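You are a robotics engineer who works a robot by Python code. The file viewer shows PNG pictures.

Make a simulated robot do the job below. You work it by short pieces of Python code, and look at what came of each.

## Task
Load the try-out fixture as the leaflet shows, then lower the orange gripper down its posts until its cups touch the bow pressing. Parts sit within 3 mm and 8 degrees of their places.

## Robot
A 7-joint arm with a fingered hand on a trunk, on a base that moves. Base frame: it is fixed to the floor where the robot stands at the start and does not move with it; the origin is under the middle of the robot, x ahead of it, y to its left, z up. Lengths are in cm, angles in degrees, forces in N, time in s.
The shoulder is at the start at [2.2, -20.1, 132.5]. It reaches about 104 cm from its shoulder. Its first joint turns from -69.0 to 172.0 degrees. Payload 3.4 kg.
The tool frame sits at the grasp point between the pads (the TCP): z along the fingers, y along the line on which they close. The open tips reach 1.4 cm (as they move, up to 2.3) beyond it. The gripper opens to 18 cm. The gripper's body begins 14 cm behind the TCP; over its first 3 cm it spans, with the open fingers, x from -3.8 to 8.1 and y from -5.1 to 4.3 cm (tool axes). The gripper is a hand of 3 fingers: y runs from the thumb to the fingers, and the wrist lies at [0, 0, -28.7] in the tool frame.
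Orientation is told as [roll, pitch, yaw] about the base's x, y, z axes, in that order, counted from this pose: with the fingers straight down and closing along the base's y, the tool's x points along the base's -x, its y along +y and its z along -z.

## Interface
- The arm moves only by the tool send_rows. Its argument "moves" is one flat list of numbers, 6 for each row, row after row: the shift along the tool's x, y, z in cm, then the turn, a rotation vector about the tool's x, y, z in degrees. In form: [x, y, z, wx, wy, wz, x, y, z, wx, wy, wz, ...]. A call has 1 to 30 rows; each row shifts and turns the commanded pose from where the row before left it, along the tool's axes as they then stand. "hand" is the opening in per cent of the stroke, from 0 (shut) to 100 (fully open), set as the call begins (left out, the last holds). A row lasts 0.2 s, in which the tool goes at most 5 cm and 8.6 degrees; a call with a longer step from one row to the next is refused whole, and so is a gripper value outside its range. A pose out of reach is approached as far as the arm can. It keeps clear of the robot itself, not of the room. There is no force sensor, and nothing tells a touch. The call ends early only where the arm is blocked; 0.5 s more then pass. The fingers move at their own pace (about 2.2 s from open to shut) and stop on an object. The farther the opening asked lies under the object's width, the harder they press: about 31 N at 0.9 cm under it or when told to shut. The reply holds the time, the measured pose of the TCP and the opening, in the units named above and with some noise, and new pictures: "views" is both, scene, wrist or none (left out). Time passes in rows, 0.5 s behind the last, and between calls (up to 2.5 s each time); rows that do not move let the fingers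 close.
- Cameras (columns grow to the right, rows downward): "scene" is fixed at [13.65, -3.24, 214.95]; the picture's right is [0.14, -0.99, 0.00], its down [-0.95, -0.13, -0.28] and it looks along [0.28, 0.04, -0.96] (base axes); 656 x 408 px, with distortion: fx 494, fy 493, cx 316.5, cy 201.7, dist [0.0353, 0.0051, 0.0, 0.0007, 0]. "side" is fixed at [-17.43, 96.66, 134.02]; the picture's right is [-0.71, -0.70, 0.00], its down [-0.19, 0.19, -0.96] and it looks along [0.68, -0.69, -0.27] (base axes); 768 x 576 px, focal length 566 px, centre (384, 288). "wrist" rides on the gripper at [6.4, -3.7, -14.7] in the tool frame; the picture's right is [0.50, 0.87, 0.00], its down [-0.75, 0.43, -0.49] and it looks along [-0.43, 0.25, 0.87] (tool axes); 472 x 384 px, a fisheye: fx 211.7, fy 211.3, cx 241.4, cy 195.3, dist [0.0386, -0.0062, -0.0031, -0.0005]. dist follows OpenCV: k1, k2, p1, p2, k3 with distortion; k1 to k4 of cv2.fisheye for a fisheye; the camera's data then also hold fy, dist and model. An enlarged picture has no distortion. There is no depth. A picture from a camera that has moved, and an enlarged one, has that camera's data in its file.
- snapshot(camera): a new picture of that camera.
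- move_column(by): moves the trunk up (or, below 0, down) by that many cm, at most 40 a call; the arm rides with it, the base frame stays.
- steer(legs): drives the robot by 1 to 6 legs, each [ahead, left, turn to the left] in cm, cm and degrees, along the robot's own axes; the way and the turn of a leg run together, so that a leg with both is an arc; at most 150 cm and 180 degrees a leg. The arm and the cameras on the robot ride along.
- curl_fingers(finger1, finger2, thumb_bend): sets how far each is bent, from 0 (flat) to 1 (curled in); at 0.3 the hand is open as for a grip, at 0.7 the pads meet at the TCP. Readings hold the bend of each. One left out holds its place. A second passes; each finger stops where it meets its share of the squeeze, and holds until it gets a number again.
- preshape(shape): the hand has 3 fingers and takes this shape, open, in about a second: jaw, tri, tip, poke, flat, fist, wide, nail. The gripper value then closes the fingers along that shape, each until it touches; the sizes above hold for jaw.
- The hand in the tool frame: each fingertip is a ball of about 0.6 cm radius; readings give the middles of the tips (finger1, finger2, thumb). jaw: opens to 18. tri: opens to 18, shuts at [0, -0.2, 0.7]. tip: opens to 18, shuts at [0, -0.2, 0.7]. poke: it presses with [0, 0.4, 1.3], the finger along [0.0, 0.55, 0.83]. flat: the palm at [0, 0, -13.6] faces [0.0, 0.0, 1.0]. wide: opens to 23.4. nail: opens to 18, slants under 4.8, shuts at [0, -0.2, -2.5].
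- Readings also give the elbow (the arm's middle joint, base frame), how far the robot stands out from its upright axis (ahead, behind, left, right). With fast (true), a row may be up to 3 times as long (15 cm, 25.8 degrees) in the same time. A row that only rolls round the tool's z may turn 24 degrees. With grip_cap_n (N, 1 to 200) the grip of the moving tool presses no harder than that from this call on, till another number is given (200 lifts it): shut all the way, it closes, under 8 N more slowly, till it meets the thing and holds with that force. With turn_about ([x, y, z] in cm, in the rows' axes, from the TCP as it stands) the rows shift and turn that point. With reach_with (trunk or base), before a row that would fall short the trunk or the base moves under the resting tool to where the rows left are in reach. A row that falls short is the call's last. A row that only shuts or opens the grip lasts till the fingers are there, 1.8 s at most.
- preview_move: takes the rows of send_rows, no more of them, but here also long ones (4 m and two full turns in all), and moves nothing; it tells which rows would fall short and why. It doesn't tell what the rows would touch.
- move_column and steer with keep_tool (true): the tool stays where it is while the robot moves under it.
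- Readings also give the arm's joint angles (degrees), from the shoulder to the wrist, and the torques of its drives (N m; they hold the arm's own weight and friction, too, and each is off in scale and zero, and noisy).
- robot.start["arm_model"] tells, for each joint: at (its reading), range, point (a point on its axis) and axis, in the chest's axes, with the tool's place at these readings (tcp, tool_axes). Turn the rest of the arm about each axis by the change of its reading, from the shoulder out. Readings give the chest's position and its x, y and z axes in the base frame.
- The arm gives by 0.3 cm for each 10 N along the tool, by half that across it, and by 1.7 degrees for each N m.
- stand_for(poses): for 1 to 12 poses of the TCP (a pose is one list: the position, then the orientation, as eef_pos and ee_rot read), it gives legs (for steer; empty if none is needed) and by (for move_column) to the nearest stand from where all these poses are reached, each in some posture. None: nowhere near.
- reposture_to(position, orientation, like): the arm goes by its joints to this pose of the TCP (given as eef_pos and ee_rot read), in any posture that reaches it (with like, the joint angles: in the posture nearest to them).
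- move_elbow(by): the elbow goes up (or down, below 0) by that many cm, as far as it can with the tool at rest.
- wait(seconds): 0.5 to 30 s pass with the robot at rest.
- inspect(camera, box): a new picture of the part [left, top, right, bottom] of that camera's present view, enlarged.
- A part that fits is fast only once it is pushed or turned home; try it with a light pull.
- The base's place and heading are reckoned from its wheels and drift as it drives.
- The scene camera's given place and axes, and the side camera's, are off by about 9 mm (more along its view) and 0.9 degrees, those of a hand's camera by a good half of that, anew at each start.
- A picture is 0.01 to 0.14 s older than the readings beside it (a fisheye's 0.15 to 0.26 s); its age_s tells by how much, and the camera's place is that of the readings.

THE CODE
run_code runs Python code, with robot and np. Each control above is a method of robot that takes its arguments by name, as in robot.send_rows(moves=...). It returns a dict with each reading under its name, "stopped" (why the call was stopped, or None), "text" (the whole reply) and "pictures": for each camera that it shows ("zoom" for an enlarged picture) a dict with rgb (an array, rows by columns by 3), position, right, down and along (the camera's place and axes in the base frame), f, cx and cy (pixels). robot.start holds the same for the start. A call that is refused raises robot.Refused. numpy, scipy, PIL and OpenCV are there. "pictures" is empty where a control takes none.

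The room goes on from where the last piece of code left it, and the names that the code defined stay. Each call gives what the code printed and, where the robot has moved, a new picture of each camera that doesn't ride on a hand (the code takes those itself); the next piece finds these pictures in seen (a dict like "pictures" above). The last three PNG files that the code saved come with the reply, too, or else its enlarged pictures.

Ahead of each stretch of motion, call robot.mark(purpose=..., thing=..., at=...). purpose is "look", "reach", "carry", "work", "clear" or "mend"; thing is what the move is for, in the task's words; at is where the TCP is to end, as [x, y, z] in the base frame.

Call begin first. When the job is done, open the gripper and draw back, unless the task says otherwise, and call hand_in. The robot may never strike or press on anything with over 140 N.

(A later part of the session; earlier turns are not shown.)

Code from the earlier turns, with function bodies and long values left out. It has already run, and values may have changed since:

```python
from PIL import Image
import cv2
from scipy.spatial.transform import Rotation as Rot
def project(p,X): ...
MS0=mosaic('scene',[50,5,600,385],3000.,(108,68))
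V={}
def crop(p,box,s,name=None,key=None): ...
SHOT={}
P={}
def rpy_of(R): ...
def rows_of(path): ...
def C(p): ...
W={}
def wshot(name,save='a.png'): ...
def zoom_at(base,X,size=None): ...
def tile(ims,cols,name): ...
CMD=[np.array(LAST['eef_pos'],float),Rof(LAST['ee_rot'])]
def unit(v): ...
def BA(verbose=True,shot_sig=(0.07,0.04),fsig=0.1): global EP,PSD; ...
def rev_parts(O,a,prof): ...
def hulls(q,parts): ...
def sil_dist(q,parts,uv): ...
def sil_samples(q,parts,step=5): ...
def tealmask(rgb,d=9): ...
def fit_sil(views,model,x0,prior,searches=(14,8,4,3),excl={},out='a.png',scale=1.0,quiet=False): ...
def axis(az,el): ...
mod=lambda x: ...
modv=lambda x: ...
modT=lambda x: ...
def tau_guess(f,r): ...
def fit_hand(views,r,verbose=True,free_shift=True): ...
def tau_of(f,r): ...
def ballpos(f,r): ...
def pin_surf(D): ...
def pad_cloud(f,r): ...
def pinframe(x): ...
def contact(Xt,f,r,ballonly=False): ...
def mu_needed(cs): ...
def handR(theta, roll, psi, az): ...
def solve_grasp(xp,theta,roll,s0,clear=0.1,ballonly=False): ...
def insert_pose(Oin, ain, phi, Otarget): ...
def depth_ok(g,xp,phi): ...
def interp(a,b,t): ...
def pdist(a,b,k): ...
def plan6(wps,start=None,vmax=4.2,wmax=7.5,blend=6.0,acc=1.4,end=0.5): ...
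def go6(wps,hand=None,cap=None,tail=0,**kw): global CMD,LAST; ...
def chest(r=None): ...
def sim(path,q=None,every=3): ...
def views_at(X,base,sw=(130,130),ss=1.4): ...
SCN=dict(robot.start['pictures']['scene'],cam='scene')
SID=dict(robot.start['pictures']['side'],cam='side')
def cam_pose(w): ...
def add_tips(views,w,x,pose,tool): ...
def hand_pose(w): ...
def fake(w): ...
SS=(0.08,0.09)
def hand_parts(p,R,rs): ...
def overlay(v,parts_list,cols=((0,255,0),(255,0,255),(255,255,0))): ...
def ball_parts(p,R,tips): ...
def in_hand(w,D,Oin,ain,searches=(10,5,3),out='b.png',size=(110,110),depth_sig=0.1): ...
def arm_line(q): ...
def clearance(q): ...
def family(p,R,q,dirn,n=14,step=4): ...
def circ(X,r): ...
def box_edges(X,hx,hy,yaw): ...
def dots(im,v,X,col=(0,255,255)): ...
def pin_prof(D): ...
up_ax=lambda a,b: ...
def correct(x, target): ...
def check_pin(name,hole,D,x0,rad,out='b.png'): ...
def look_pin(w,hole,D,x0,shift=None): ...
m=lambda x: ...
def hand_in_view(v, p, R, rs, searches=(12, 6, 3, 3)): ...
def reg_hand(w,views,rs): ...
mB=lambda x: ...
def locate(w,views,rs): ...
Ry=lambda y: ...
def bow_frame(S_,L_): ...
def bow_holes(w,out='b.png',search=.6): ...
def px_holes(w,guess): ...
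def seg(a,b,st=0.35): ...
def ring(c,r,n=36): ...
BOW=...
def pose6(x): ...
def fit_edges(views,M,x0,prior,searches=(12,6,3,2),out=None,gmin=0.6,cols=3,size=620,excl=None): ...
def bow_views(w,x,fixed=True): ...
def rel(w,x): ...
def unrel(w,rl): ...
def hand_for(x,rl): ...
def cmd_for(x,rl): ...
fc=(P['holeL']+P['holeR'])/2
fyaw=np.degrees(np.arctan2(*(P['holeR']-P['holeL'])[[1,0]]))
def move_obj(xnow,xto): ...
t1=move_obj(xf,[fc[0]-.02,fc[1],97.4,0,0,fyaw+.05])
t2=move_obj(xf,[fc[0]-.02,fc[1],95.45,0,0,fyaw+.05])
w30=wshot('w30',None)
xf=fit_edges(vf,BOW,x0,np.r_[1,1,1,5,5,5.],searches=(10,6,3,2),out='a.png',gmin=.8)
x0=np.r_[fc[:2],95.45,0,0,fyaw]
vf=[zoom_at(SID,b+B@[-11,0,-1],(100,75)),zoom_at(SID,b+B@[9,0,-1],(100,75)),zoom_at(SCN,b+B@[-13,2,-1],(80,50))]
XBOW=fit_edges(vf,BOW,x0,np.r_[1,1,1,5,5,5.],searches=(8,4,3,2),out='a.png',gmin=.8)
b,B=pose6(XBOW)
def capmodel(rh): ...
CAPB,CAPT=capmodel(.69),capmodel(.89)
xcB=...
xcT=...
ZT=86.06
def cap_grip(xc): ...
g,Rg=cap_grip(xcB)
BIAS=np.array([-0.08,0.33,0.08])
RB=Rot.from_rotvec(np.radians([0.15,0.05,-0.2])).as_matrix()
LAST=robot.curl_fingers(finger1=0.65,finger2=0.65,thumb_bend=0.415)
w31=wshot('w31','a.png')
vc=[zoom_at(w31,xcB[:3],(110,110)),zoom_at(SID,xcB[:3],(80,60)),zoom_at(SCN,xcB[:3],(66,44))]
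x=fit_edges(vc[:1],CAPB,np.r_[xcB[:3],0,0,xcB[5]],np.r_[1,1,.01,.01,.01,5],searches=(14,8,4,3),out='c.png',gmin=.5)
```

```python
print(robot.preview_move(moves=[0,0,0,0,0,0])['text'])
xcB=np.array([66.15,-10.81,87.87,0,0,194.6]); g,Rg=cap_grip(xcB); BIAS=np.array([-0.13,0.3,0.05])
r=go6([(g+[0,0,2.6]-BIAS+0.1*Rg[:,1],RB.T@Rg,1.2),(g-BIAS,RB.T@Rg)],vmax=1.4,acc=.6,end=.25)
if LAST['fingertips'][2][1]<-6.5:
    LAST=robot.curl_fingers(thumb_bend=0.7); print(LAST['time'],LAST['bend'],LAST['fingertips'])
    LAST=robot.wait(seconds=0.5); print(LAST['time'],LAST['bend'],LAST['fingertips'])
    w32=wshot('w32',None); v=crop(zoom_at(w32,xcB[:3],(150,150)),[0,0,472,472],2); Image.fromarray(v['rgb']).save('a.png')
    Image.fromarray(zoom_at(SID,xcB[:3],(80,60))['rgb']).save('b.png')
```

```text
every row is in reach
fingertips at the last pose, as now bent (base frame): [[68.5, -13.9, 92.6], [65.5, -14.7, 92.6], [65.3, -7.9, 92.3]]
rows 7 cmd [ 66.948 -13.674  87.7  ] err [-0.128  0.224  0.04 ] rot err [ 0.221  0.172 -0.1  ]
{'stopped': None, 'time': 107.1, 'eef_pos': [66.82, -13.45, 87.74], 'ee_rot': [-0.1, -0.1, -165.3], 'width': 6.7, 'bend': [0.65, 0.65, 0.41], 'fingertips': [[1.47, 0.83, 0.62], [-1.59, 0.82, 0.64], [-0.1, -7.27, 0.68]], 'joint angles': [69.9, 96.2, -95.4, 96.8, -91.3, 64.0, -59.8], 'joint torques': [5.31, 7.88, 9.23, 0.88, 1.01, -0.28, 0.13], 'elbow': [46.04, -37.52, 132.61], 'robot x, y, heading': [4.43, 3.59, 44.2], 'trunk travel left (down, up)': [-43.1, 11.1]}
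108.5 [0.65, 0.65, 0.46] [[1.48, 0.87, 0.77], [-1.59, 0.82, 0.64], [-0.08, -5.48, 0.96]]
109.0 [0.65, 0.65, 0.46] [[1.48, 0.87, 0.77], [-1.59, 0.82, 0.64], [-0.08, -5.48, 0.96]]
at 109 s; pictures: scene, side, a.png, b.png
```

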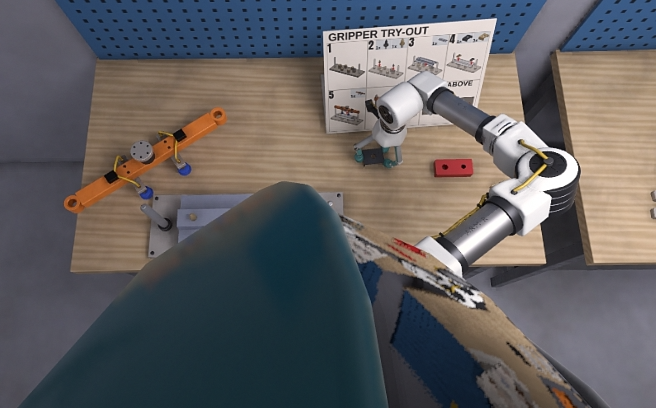

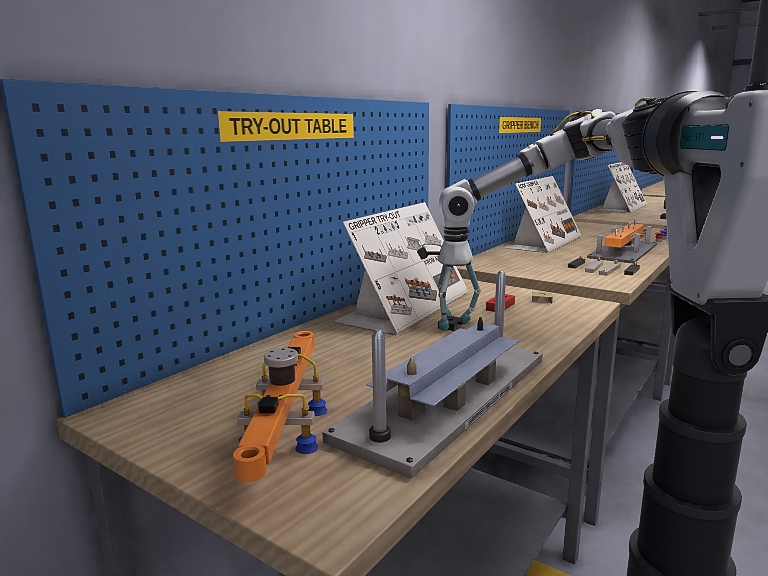

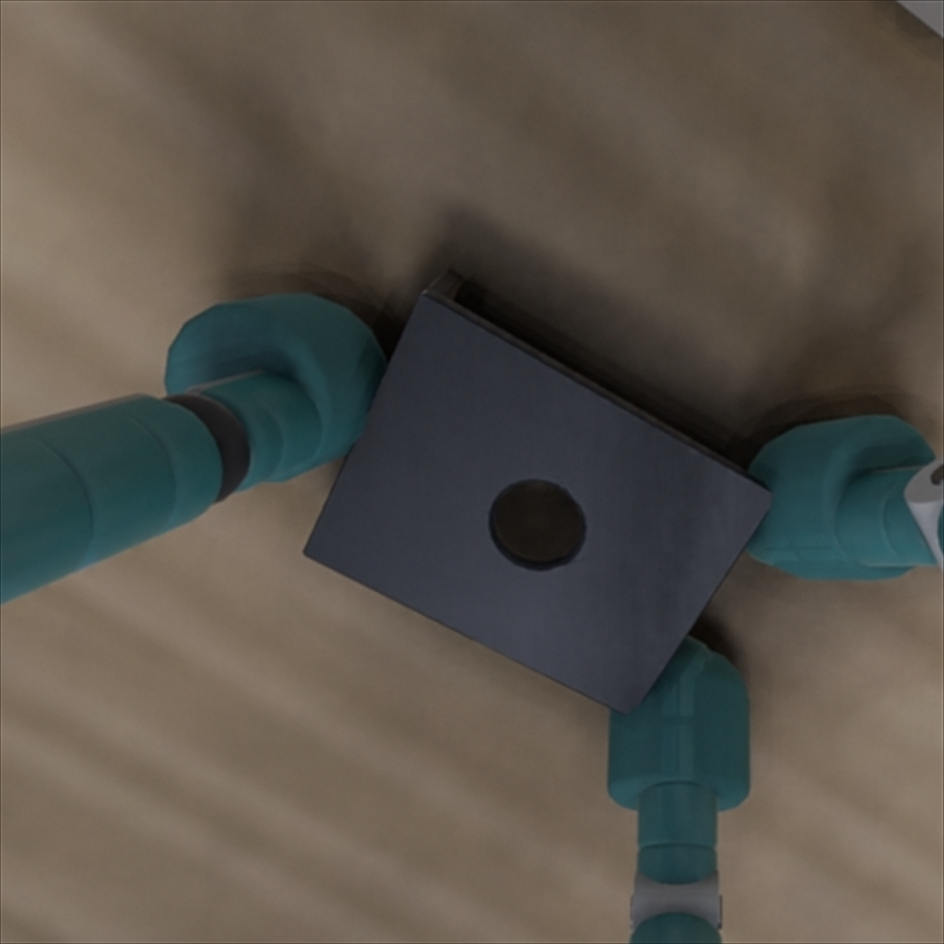

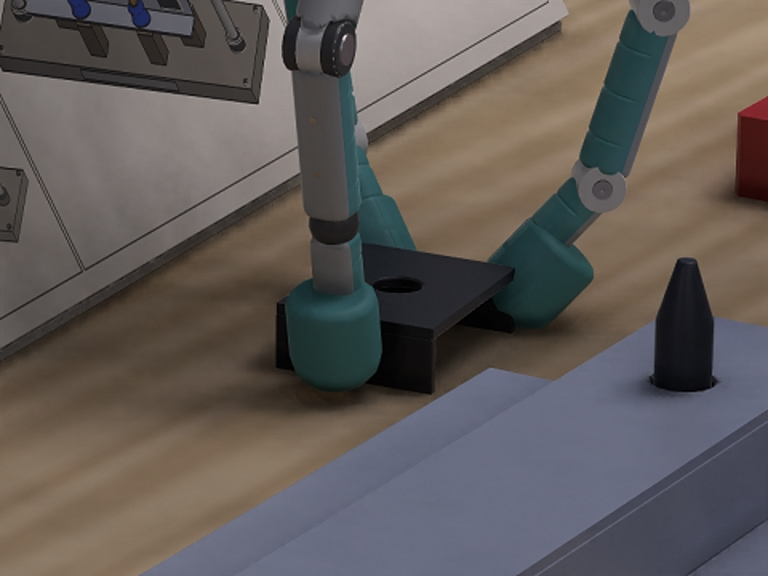

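```python
import inspect as _i
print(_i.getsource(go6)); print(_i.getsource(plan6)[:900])
print(CAPB.shape, CAPT.shape, np.round(CAPB.min(0),2), np.round(CAPB.max(0),2))
print(list(W.keys()))
print(SS, SHOT.get('w32'))
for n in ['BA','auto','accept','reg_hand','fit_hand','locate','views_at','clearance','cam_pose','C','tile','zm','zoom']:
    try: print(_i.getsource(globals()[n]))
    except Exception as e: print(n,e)
Image.fromarray(W['w32']['rgb']).resize((944,768),Image.LANCZOS).save('a.png')
```

```text
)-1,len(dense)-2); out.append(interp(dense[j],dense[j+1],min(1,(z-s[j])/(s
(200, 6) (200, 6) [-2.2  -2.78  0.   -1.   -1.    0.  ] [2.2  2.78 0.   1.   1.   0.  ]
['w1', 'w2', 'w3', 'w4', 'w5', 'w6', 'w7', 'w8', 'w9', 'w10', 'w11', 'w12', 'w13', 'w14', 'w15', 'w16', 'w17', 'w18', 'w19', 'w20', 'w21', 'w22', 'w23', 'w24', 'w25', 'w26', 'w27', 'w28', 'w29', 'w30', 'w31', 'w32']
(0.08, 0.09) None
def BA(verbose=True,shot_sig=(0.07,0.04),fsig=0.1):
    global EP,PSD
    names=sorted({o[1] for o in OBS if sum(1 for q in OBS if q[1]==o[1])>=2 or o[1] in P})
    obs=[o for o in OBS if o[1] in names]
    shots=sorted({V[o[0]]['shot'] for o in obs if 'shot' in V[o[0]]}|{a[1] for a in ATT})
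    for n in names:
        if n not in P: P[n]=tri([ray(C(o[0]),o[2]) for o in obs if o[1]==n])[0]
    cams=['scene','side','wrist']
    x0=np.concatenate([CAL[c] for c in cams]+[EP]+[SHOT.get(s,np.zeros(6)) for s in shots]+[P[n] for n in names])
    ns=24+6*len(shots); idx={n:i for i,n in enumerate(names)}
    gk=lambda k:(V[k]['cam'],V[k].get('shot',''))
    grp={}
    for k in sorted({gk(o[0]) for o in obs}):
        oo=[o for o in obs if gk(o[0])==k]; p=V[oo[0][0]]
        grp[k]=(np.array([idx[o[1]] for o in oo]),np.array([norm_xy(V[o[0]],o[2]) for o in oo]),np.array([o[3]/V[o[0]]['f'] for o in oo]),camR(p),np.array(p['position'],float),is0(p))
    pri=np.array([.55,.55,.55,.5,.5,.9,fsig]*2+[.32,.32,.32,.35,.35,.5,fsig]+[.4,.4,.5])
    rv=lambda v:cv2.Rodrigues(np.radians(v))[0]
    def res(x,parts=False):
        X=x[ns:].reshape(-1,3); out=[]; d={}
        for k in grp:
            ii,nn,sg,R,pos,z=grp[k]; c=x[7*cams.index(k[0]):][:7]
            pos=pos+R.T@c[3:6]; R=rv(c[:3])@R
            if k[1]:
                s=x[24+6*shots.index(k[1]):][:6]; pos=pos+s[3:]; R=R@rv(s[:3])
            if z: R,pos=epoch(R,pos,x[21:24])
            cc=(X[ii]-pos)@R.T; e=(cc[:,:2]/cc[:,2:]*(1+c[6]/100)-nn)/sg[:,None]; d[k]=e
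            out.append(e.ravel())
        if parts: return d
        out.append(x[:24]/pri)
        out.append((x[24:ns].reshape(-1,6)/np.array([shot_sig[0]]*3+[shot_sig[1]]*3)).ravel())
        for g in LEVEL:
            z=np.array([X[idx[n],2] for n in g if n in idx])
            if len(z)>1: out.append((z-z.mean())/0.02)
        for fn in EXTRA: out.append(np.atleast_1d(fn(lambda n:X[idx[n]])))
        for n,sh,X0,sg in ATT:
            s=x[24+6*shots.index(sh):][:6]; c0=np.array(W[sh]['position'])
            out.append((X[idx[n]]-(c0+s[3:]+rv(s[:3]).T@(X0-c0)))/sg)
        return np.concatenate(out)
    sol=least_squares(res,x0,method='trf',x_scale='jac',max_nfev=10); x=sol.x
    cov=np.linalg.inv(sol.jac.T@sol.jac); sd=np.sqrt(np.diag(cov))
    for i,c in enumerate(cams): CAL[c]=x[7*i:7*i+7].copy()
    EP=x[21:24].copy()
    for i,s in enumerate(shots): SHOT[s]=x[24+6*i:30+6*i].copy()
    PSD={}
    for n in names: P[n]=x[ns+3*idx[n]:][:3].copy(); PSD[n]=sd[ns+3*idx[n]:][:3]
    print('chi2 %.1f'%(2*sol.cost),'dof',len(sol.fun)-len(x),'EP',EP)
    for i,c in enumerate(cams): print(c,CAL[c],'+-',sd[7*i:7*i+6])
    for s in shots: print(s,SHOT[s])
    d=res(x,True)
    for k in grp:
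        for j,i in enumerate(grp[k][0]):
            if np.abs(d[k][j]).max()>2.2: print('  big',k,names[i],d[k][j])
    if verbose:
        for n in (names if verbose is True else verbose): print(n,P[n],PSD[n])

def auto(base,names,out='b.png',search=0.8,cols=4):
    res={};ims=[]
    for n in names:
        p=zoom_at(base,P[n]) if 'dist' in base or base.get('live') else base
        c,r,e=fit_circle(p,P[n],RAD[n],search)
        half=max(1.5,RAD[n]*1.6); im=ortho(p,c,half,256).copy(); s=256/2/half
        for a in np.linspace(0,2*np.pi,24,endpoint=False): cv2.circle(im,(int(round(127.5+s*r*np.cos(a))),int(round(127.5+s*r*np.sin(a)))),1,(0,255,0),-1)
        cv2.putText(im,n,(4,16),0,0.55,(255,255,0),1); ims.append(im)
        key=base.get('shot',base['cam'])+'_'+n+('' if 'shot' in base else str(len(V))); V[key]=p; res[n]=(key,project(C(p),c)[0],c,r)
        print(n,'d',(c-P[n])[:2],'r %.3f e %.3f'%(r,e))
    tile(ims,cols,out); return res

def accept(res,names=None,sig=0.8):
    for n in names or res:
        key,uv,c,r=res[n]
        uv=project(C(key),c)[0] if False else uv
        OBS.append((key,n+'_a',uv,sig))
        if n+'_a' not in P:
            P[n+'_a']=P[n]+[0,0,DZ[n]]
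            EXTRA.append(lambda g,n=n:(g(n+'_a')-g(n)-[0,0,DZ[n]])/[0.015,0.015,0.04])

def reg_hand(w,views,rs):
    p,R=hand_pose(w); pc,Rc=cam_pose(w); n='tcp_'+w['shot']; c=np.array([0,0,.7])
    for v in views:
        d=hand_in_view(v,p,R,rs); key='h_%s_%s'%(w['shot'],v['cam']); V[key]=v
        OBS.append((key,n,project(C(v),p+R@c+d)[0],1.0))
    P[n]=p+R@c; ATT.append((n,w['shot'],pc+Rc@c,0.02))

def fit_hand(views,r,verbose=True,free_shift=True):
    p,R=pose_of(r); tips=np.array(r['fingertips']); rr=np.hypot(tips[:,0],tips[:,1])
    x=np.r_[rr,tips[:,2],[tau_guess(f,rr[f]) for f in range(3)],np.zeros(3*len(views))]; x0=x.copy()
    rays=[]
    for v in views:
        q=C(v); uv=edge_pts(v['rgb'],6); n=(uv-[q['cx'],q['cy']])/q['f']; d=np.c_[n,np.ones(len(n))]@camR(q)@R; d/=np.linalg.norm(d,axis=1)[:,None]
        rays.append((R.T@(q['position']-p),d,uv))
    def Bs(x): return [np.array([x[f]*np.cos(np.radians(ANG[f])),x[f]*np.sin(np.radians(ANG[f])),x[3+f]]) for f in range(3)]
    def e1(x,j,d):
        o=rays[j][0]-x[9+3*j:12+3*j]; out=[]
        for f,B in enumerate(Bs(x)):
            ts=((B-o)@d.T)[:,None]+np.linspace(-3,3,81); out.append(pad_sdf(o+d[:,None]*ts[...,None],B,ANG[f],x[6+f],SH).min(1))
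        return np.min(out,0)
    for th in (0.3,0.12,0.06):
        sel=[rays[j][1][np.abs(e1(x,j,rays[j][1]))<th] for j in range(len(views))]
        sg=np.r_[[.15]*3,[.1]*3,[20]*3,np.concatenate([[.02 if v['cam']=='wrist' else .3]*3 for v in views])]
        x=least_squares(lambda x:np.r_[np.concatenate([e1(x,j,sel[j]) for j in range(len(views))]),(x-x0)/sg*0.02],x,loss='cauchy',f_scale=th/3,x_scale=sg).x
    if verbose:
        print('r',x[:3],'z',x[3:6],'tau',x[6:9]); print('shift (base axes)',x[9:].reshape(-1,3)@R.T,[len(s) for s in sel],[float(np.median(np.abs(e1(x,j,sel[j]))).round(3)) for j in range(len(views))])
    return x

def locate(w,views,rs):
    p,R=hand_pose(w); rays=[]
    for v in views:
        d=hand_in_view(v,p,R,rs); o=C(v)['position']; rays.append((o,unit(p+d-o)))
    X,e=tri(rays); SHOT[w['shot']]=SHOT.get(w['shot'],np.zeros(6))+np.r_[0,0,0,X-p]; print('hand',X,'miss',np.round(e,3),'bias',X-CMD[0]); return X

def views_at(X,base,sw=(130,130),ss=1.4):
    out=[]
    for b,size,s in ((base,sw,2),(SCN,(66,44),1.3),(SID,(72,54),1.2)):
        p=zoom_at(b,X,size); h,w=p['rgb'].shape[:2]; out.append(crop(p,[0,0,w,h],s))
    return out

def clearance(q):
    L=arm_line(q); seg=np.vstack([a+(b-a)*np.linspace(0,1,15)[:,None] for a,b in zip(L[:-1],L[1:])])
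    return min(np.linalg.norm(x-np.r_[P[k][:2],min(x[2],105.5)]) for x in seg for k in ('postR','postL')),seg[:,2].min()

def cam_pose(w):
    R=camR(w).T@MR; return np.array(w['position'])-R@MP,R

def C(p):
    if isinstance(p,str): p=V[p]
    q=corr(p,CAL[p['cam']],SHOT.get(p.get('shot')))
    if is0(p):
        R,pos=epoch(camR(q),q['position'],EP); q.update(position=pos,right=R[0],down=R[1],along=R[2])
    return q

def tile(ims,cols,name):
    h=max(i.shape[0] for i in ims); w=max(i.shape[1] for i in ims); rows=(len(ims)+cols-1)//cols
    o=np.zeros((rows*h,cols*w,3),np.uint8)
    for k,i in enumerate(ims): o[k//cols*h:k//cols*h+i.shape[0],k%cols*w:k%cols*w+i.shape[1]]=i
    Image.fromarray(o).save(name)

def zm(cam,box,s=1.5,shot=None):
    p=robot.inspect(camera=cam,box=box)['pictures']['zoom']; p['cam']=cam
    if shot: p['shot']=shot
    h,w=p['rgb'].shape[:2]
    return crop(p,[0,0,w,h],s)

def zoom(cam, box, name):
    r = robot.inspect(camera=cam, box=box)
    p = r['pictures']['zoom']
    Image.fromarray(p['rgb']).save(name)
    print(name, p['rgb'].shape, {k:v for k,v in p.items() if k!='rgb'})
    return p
at 109 s; pictures: a.png
```

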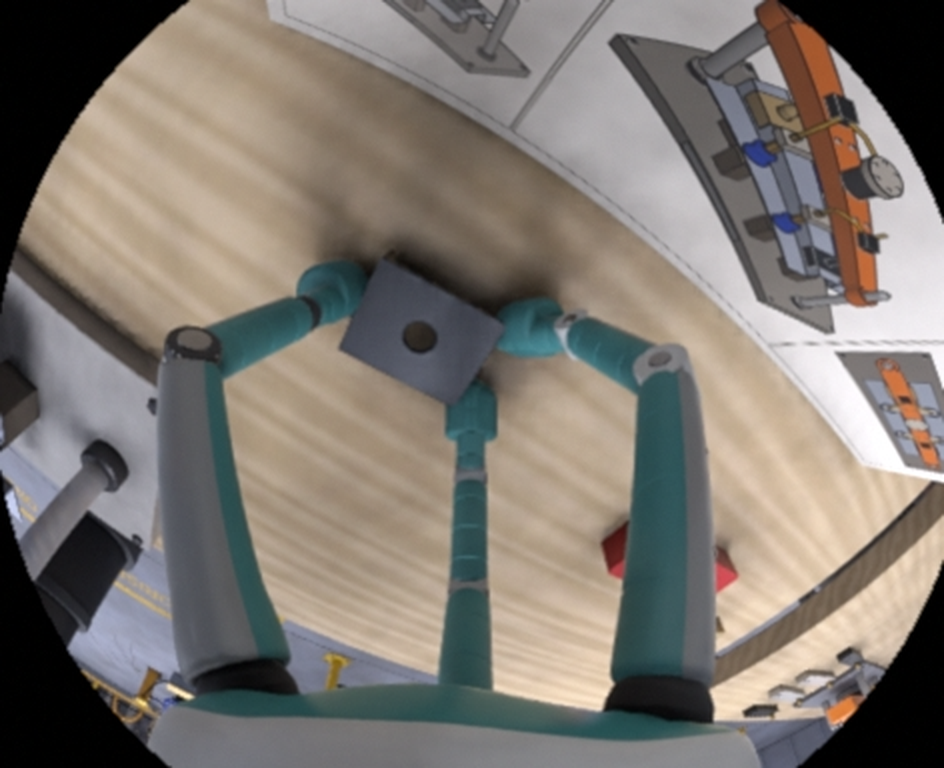

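```python
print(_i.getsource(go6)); 
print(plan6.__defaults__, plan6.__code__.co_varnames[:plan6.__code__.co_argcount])
w=W['w32']
v=zoom_at(w,np.array([66.2,-11.3,87.87]),(110,110))
x=fit_edges([v],CAPB,xcB,np.array([1,1,.05,.3,.3,5]),out='b.png',cols=1)
print(x, rel(w,x))
```

```text
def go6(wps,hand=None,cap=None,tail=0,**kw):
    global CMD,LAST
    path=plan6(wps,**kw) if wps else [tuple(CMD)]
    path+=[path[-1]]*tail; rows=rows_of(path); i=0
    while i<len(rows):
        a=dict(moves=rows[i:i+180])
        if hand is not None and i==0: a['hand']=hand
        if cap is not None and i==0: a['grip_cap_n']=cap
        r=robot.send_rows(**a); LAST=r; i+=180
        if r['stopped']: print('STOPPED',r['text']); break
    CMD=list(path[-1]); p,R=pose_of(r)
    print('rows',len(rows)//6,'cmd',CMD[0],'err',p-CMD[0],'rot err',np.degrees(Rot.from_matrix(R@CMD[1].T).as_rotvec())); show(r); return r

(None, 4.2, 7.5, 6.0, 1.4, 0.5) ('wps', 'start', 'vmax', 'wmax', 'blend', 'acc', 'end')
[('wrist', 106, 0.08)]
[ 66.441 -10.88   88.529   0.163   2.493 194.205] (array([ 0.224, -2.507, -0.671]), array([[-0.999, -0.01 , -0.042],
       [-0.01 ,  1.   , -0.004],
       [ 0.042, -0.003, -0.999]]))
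at 109 s; pictures: b.png
```

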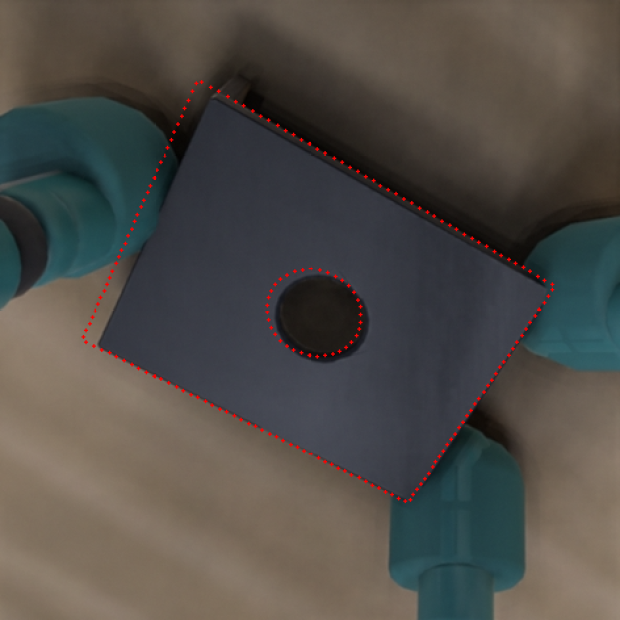

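```python
p,R=hand_pose(w); x0=np.r_[p+R@[0,-2.3,0],0,0,194.6]; x0[2]=87.87
x=fit_edges([v],CAPB,x0,np.array([1,1,.03,.2,.2,5]),out='b.png',cols=1)
print(x, rel(w,x))
print(robot.preview_move(moves=rows_of([tuple(CMD),(CMD[0]+[0,0,8],CMD[1]),(np.array([58,0,103.]),Ry(235)),(np.array([47.0,7.9,102.]),Ry(278.5))]))['text'])
```

```text
[('wrist', 125, 0.04)]
[ 66.253 -11.095  87.915   0.529  -2.918 194.354] (array([-0.013, -2.347, -0.058]), array([[-0.999, -0.007,  0.053],
       [-0.008,  1.   , -0.009],
       [-0.053, -0.01 , -0.999]]))
every row is in reach
fingertips at the last pose, as now bent (base frame): [[47.6, 9.9, 101.4], [48.1, 6.8, 101.5], [41.5, 7.5, 101.3]]
at 109 s; pictures: scene, side, b.png
```

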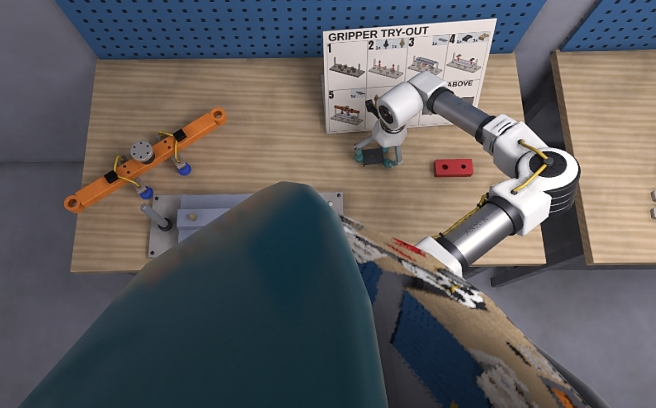

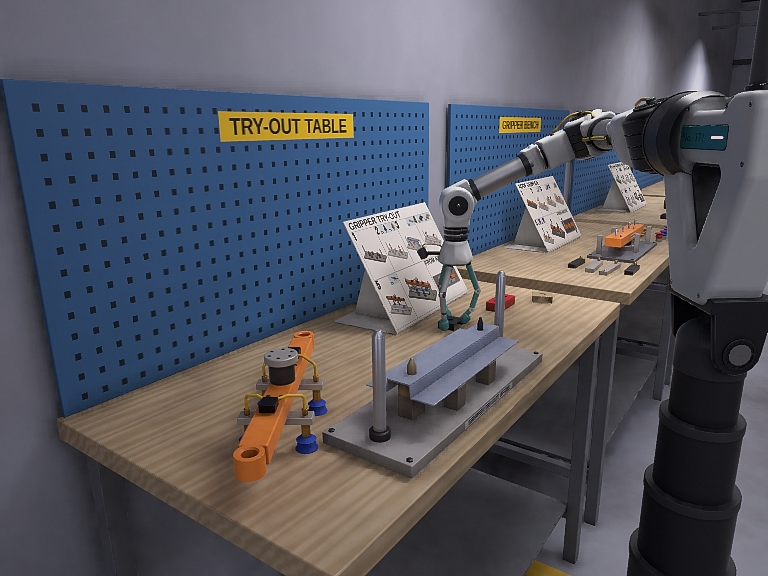

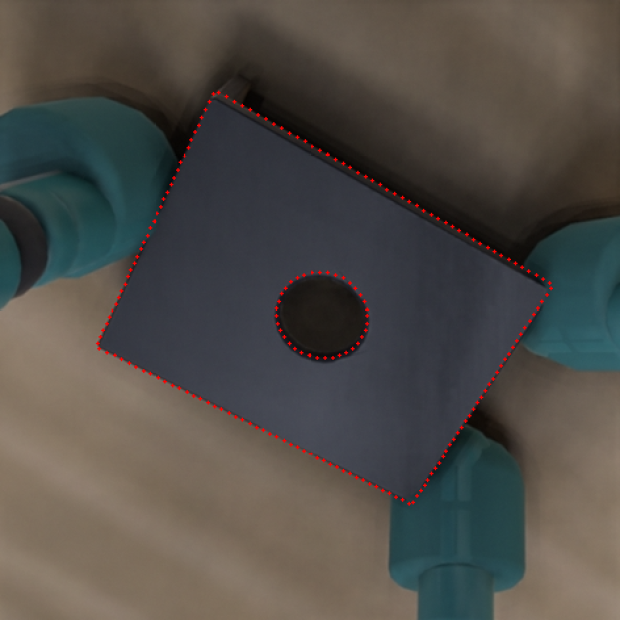

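```python
rl0=rel(w,x)
robot.mark(purpose='carry',thing='black clamp',at=[46.9,7.6,95.6])
r=go6([(CMD[0]+[0,0,4],CMD[1])],acc=0.7,vmax=1.6)
w=wshot('w33')
x0=unrel(w,rl0)
v=zoom_at(w,x0[:3],(110,110))
x=fit_edges([v],CAPB,x0,np.array([1,1,.5,3,3,5]),out='b.png',cols=1)
print(x, rel(w,x))
```

```text
rows 5 cmd [ 66.948 -13.674  91.7  ] err [-0.138  0.314  0.17 ] rot err [ 0.124  0.147 -0.1  ]
{'stopped': None, 'time': 110.8, 'eef_pos': [66.81, -13.36, 91.87], 'ee_rot': [0.0, -0.1, -165.3], 'width': 5.11, 'bend': [0.65, 0.65, 0.45], 'fingertips': [[1.48, 0.87, 0.77], [-1.59, 0.82, 0.64], [-0.08, -5.48, 0.96]], 'joint angles': [71.3, 98.6, -91.1, 99.1, -90.8, 69.7, -59.9], 'joint torques': [6.03, 7.18, 10.24, 0.86, 1.04, -0.09, 0.17], 'elbow': [45.08, -38.54, 133.25], 'robot x, y, heading': [4.43, 3.59, 44.2], 'trunk travel left (down, up)': [-43.1, 11.1]}
[('wrist', 126, 0.06)]
[  66.383  -11.177   92.051    0.524   -1.825 -165.59 ] (array([ 0.012, -2.356, -0.129]), array([[-0.999, -0.006,  0.032],
       [-0.007,  1.   , -0.009],
       [-0.032, -0.01 , -0.999]]))
at 111 s; pictures: scene, side, a.png, b.png
```

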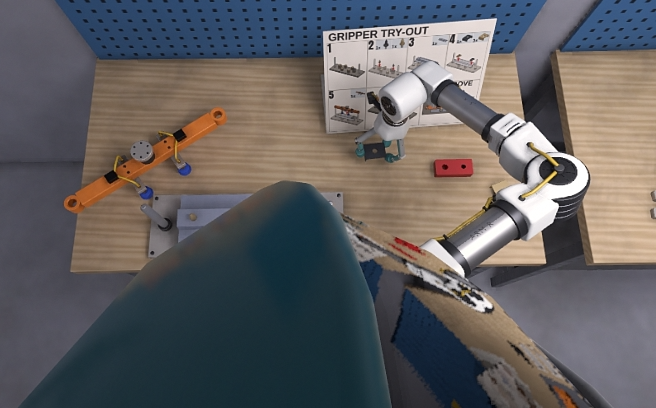

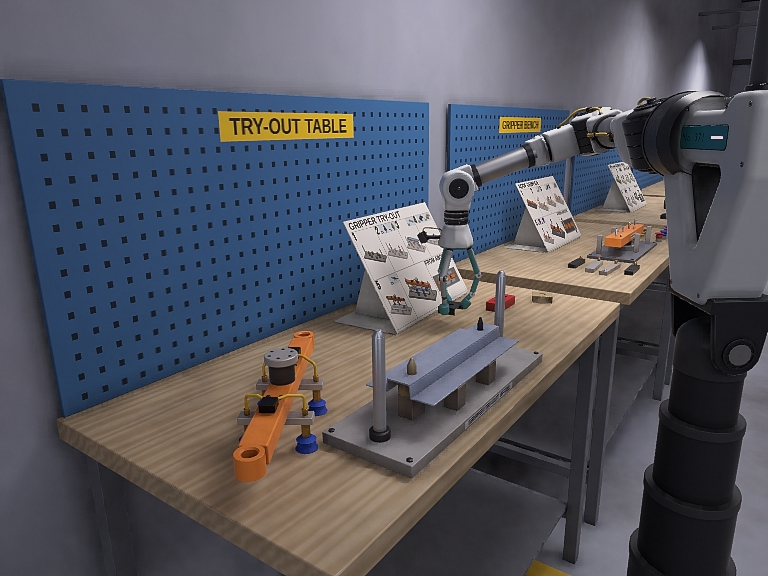

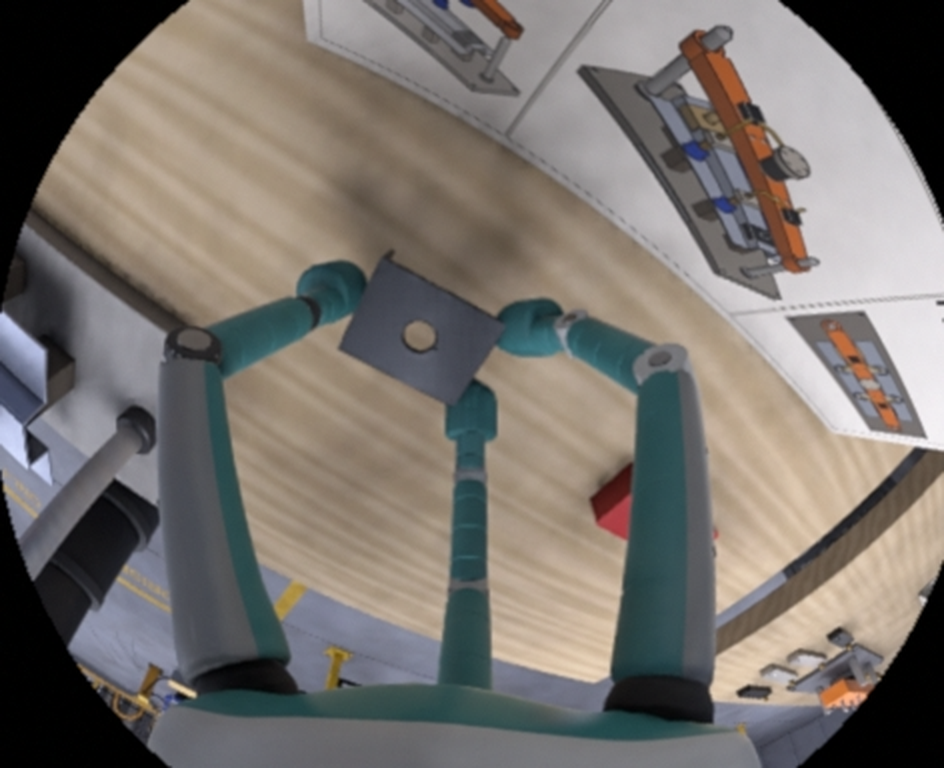

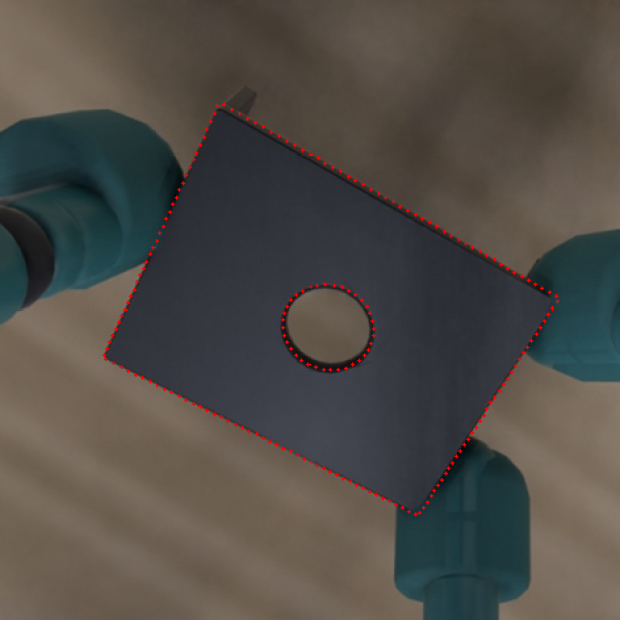

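```python
x0=unrel(w,(np.array([0,-2.35,-0.1]),np.diag([-1.,1,-1])))
x=fit_edges([v],CAPB,x0,np.array([1,1,.5,.003,.003,5]),searches=(6,3,2))
rlB=rel(w,x); print(x,rlB)
def hand_pts(p,R,rt=9,rf=7):
    pts=[]
    for a,r0,r1 in((30,1.7,rf),(150,1.7,rf),(270,5.5,rt)):
        for z,r_ in((1,r0),(-3,(r0+r1)/2+1),(-7,r1),(-13,r1-2)): pts.append([r_*np.cos(np.radians(a)),r_*np.sin(np.radians(a)),z])
    return p+np.array(pts)@R.T
def post_clear(path):
    return [round(min(np.linalg.norm(q-np.r_[P[k][:2],min(q[2],105.5)]) for p,R in path for q in hand_pts(p,R)),1) for k in('postR','postL')]
xh=np.r_[P['holeR'][:2],101.0,0,0,278.5]
tgt=cmd_for(xh,rlB); print(tgt[0],rpy_of(tgt[1]))
wps=[(np.array([63.5,-7,101.]),Ry(220),6),(np.array([56,5.5,102.5]),Ry(258),6),tgt]
path=plan6(wps); print(len(path),post_clear(path)); print(np.round([p for p,R in path],1))
print(robot.preview_move(moves=rows_of(path))['text'])
```

```text
[('wrist', 119, 0.19)]
[  66.459  -11.181   92.244   -0.024   -0.019 -165.815] (array([ 0.084, -2.333, -0.322]), array([[-1.  , -0.01, -0.  ],
       [-0.01,  1.  ,  0.  ],
       [ 0.  ,  0.  , -1.  ]]))
[ 46.937   7.483 100.628] [  0.026  -0.156 -80.71 ]
16 [np.float64(6.5), np.float64(28.9)]
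[[ 66.9 -13.7  91.7]
 [ 66.7 -13.3  92.2]
 [ 66.2 -12.2  93.7]
 [ 65.3 -10.6  96. ]
 [ 64.3  -8.6  98.6]
 [ 63.1  -6.4 100.4]
 [ 61.8  -4.1 101.3]
 [ 60.3  -1.7 101.6]
 [ 58.9   0.7 101.9]
 [ 57.4   3.  102.2]
 [ 55.4   4.9 102.2]
 [ 52.8   6.1 101.8]
 [ 50.3   6.8 101.3]
 [ 48.4   7.2 100.9]
 [ 47.3   7.4 100.7]
 [ 46.9   7.5 100.6]]
every row is in reach
fingertips at the last pose, as now bent (base frame): [[47.5, 9.5, 100.0], [48.0, 6.4, 100.1], [41.5, 7.0, 99.9]]
at 111 s; pictures: scene, side
```

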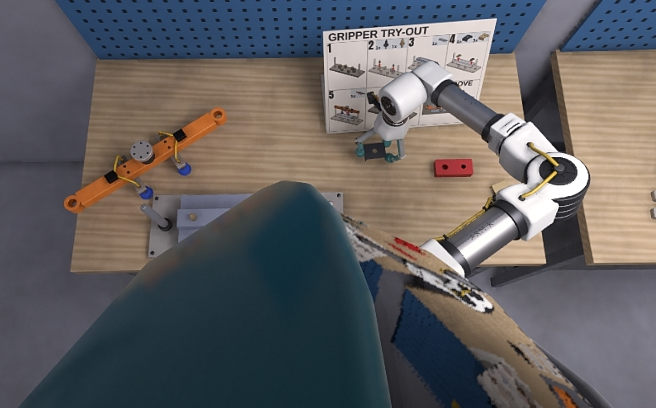

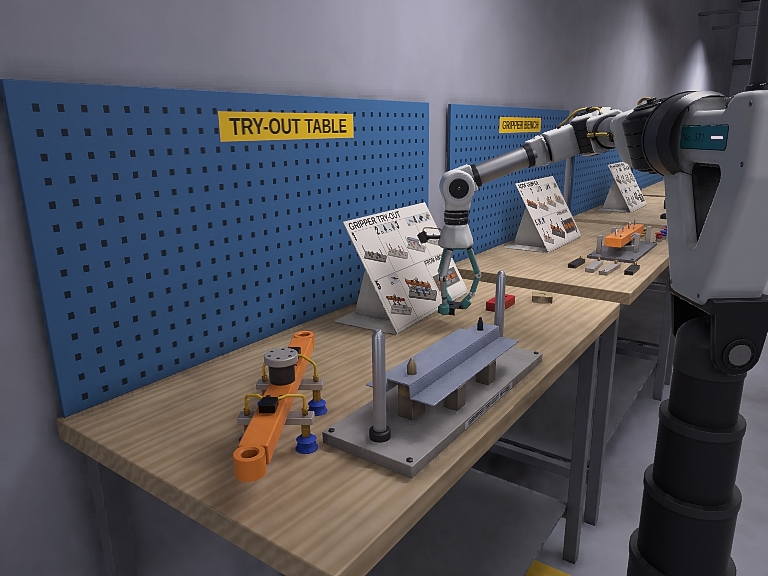

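```python
rlB=(np.array([0.02,-2.35,-0.12]),rlB[1])
tgt=cmd_for(np.r_[P['holeR'][:2],100.8,0,0,278.5],rlB)
wps[-1]=tgt
r=go6(wps)
w=wshot('w34')
x0=unrel(w,rlB); print(x0)
v=zoom_at(w,x0[:3]-[0,0,2],(150,150))
s=zoom_at(SID,np.r_[P['holeR'][:2],98.5],(72,54))
xb=fit_edges([v],BOW,XBOW,np.array([1,1,.5,.5,.5,2]),searches=(6,3,2))
print(xb-XBOW)
tile([v['rgb'],s['rgb']],2,'b.png'); print(v['rgb'].shape,s['rgb'].shape)
```

```text
rows 15 cmd [ 46.944   7.549 100.63 ] err [0.036 0.271 0.22 ] rot err [ 0.052  0.034 -0.39 ]
{'stopped': None, 'time': 114.1, 'eef_pos': [46.98, 7.82, 100.85], 'ee_rot': [0.0, -0.1, -81.1], 'width': 5.11, 'bend': [0.65, 0.65, 0.45], 'fingertips': [[1.48, 0.87, 0.77], [-1.59, 0.82, 0.64], [-0.08, -5.48, 0.96]], 'joint angles': [83.1, 75.0, -86.0, 128.5, -93.5, 89.0, -91.4], 'joint torques': [10.76, 2.07, 9.27, 1.56, 1.18, -0.11, 0.14], 'elbow': [54.12, -26.12, 130.9], 'robot x, y, heading': [4.43, 3.59, 44.2], 'trunk travel left (down, up)': [-43.1, 11.1]}
[ 44.659   7.412 101.006  -0.079  -0.16  -81.627]
[('wrist', 61, 0.31)]
[-0.165  0.043  0.628  0.588  2.443 -0.307]
(472, 472, 3) (576, 768, 3)
at 114 s; pictures: scene, side, a.png, b.png
```

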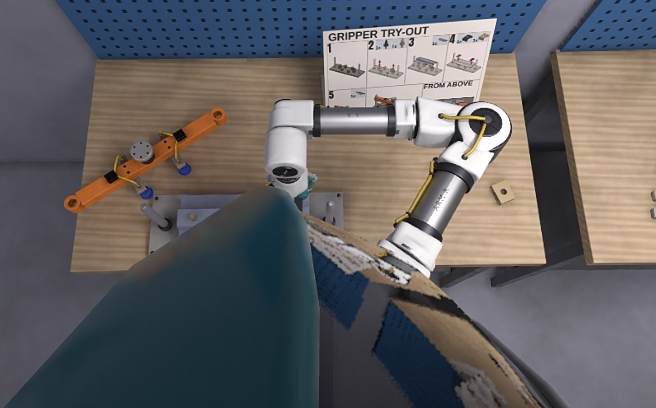

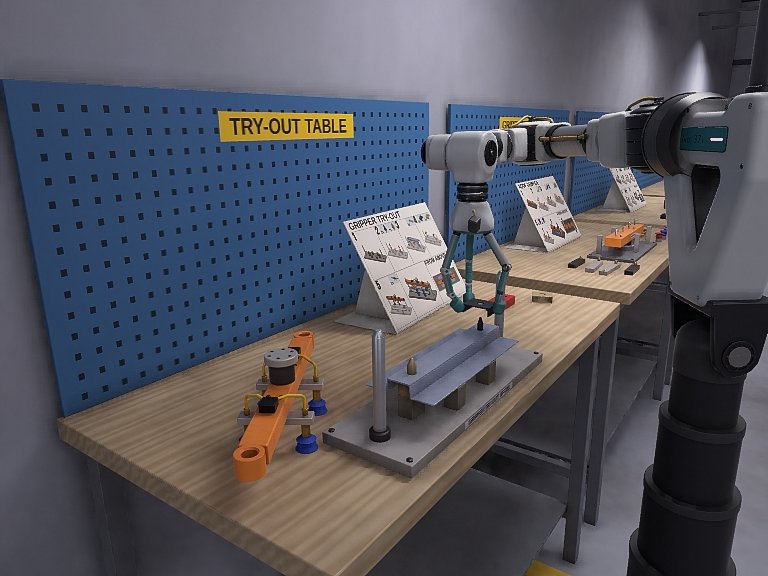

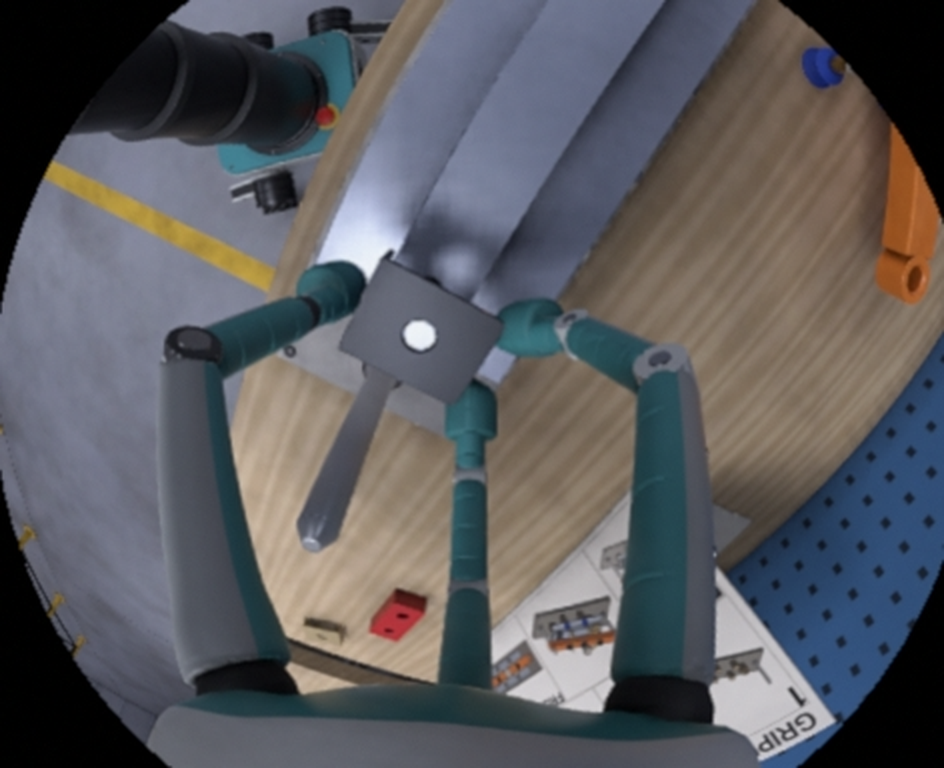

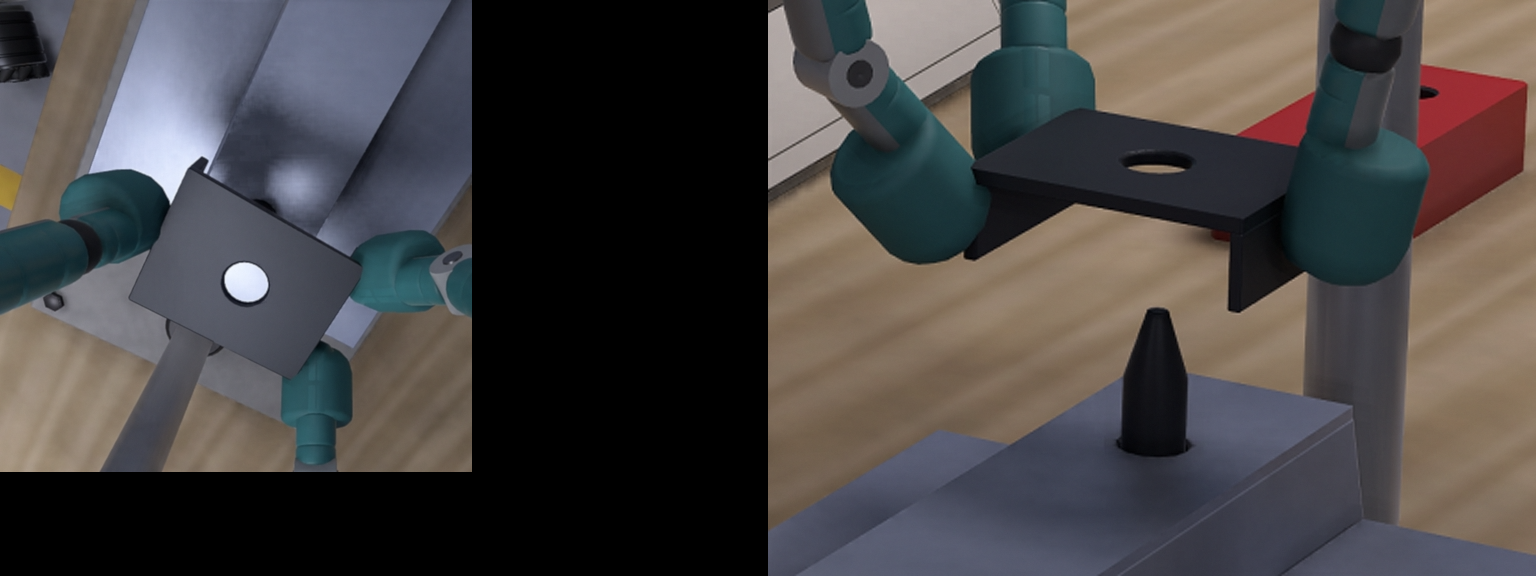

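```python
def overlay(v,sets,scale=1):
    im=v['rgb'].copy()
    if scale!=1: im=cv2.resize(im,None,fx=scale,fy=scale,interpolation=cv2.INTER_CUBIC)
    for pts,col in sets:
        for pp in project(C(v),pts):
            pp=(pp+.5)*scale-.5
            if abs(pp).max()<5000: cv2.circle(im,(int(round(pp[0])),int(round(pp[1]))),1,col,-1)
    return im
def mpts(M,x): p,R=pose6(np.array(x,float)); return p+M[:,:3]@R.T
def circ(c,r,n=24): a=np.linspace(0,2*np.pi,n,endpoint=False); return np.array(c)+np.c_[r*np.cos(a),r*np.sin(a),0*a]
pinc=np.vstack([circ(np.r_[P['holeR'][:2],98.17],0.22,12),circ(np.r_[P['holeR'][:2],95.535],0.6)])
xs=fit_edges([s],CAPB,x0,np.array([.3,.3,.3,1,1,1]),searches=(8,4,2)); print('side',xs,'wrist',x0)
v2=zoom_at(w,P['postR'],(60,60)); v3=zoom_at(w,P['boltNR'],(40,40))
tile([overlay(s,[(mpts(CAPB,xs),(255,0,0)),(pinc,(0,255,0)),(mpts(BOW,XBOW),(255,255,0))]),overlay(v,[(mpts(CAPB,x0),(255,0,0)),(pinc,(0,255,0)),(mpts(BOW,XBOW),(255,255,0))],1.3),overlay(v2,[(circ(P['postR'],0.45),(0,255,0))]),overlay(v3,[(circ(P['boltNR'],0.45),(0,255,0))])],2,'b.png')
```

```text
[('side', 112, 0.07)]
side [ 44.682   7.394 100.968   0.094  -0.641 -81.732] wrist [ 44.659   7.412 101.006  -0.079  -0.16  -81.627]
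at 114 s; pictures: b.png
```

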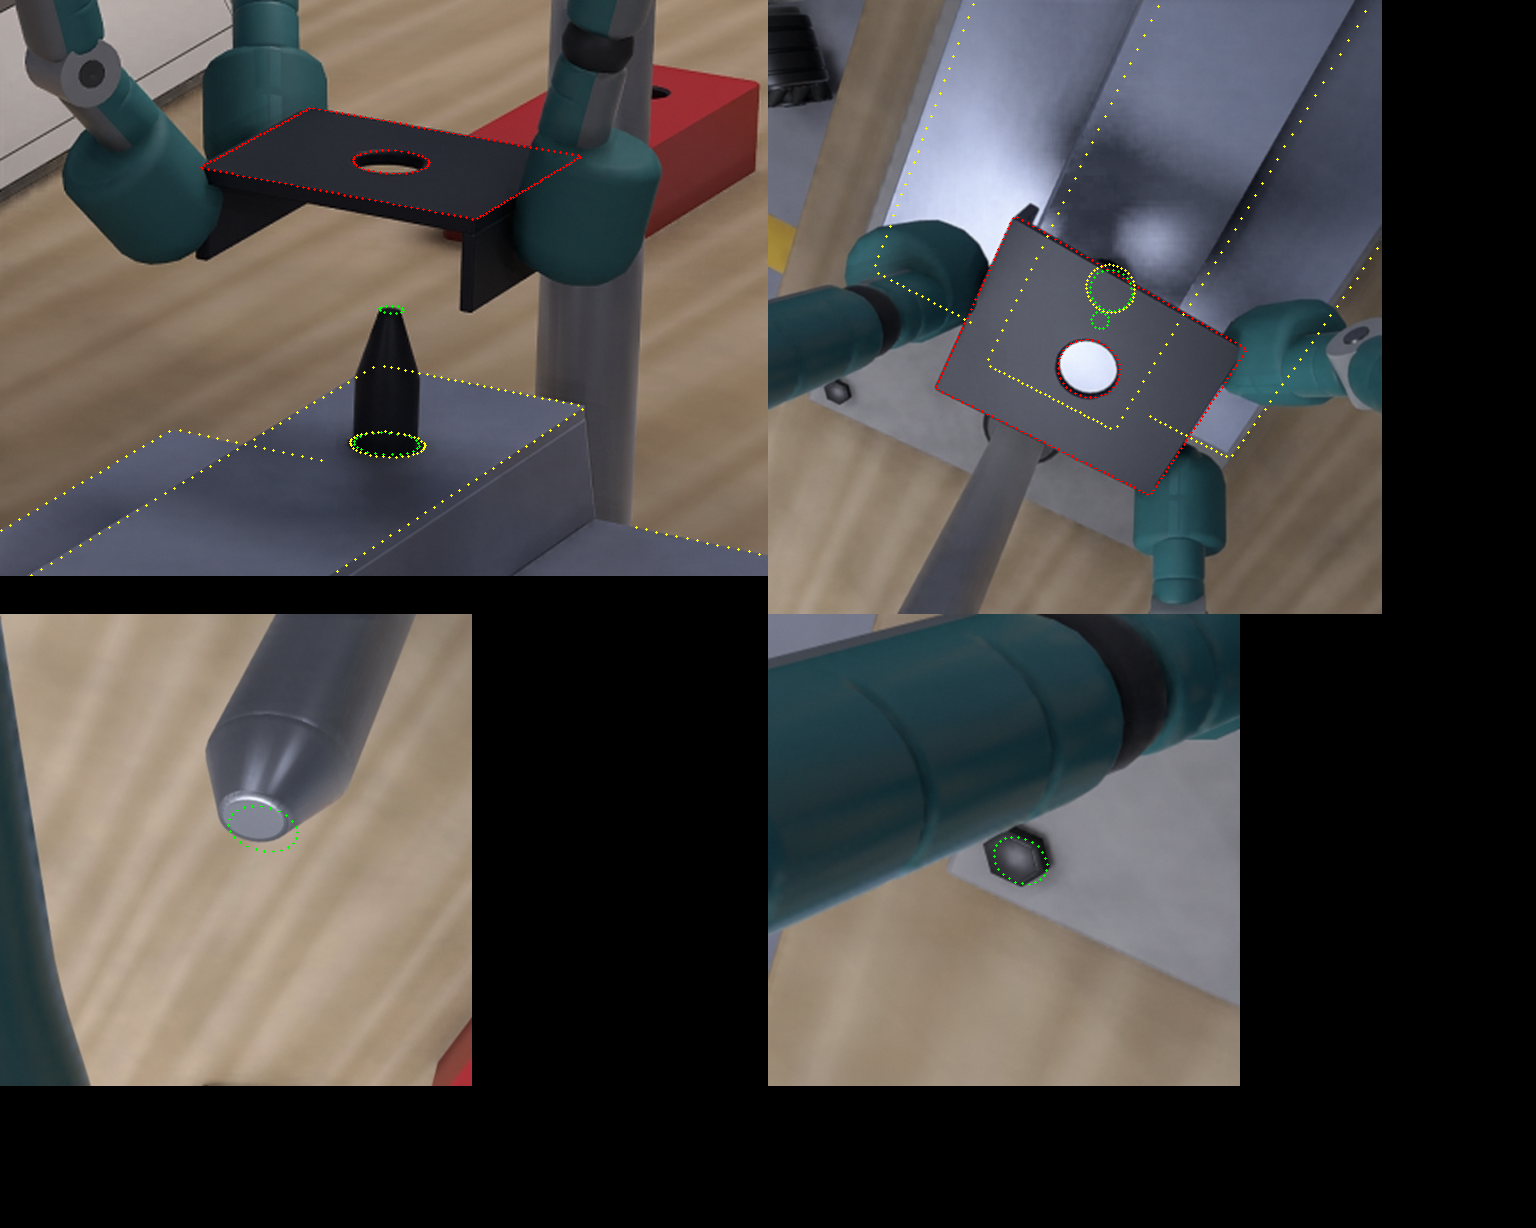

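```python
r=go6([(CMD[0]+[-0.05,0.0,-2.7],CMD[1])],acc=0.7,vmax=1.2,end=0.4)
w=wshot('w35',None)
x0=unrel(w,rlB); print(x0)
v=zoom_at(w,x0[:3],(100,100))
s=zoom_at(SID,np.r_[P['holeR'][:2],97.5],(72,54))
xs=fit_edges([s],CAPB,x0,np.array([.3,.3,.3,1,1,1]),searches=(8,4,2)); print('side',xs)
tile([overlay(s,[(pinc,(0,255,0))]),overlay(v,[(mpts(CAPB,x0),(255,0,0)),(pinc[:12],(0,255,0)),(mpts(BOW,XBOW),(255,255,0))],1.3)],2,'b.png')
```

```text
rows 4 cmd [46.894  7.549 97.93 ] err [-0.014  0.341  0.07 ] rot err [ 0.004  0.33  -0.39 ]
{'stopped': None, 'time': 115.2, 'eef_pos': [46.88, 7.89, 98.0], 'ee_rot': [-0.3, -0.1, -81.1], 'width': 5.11, 'bend': [0.65, 0.65, 0.45], 'fingertips': [[1.48, 0.87, 0.77], [-1.59, 0.82, 0.64], [-0.08, -5.48, 0.96]], 'joint angles': [80.1, 74.8, -87.4, 127.9, -96.7, 86.1, -91.4], 'joint torques': [10.88, 3.34, 8.91, 2.24, 1.0, -0.26, 0.2], 'elbow': [54.62, -26.55, 129.88], 'robot x, y, heading': [4.43, 3.59, 44.2], 'trunk travel left (down, up)': [-43.1, 11.1]}
[ 44.62    7.652  98.264  -0.257  -0.087 -81.647]
[('side', 111, 0.05)]
side [ 44.563   7.444  98.248  -0.312  -0.623 -82.24 ]
at 115 s; pictures: scene, side, b.png
```

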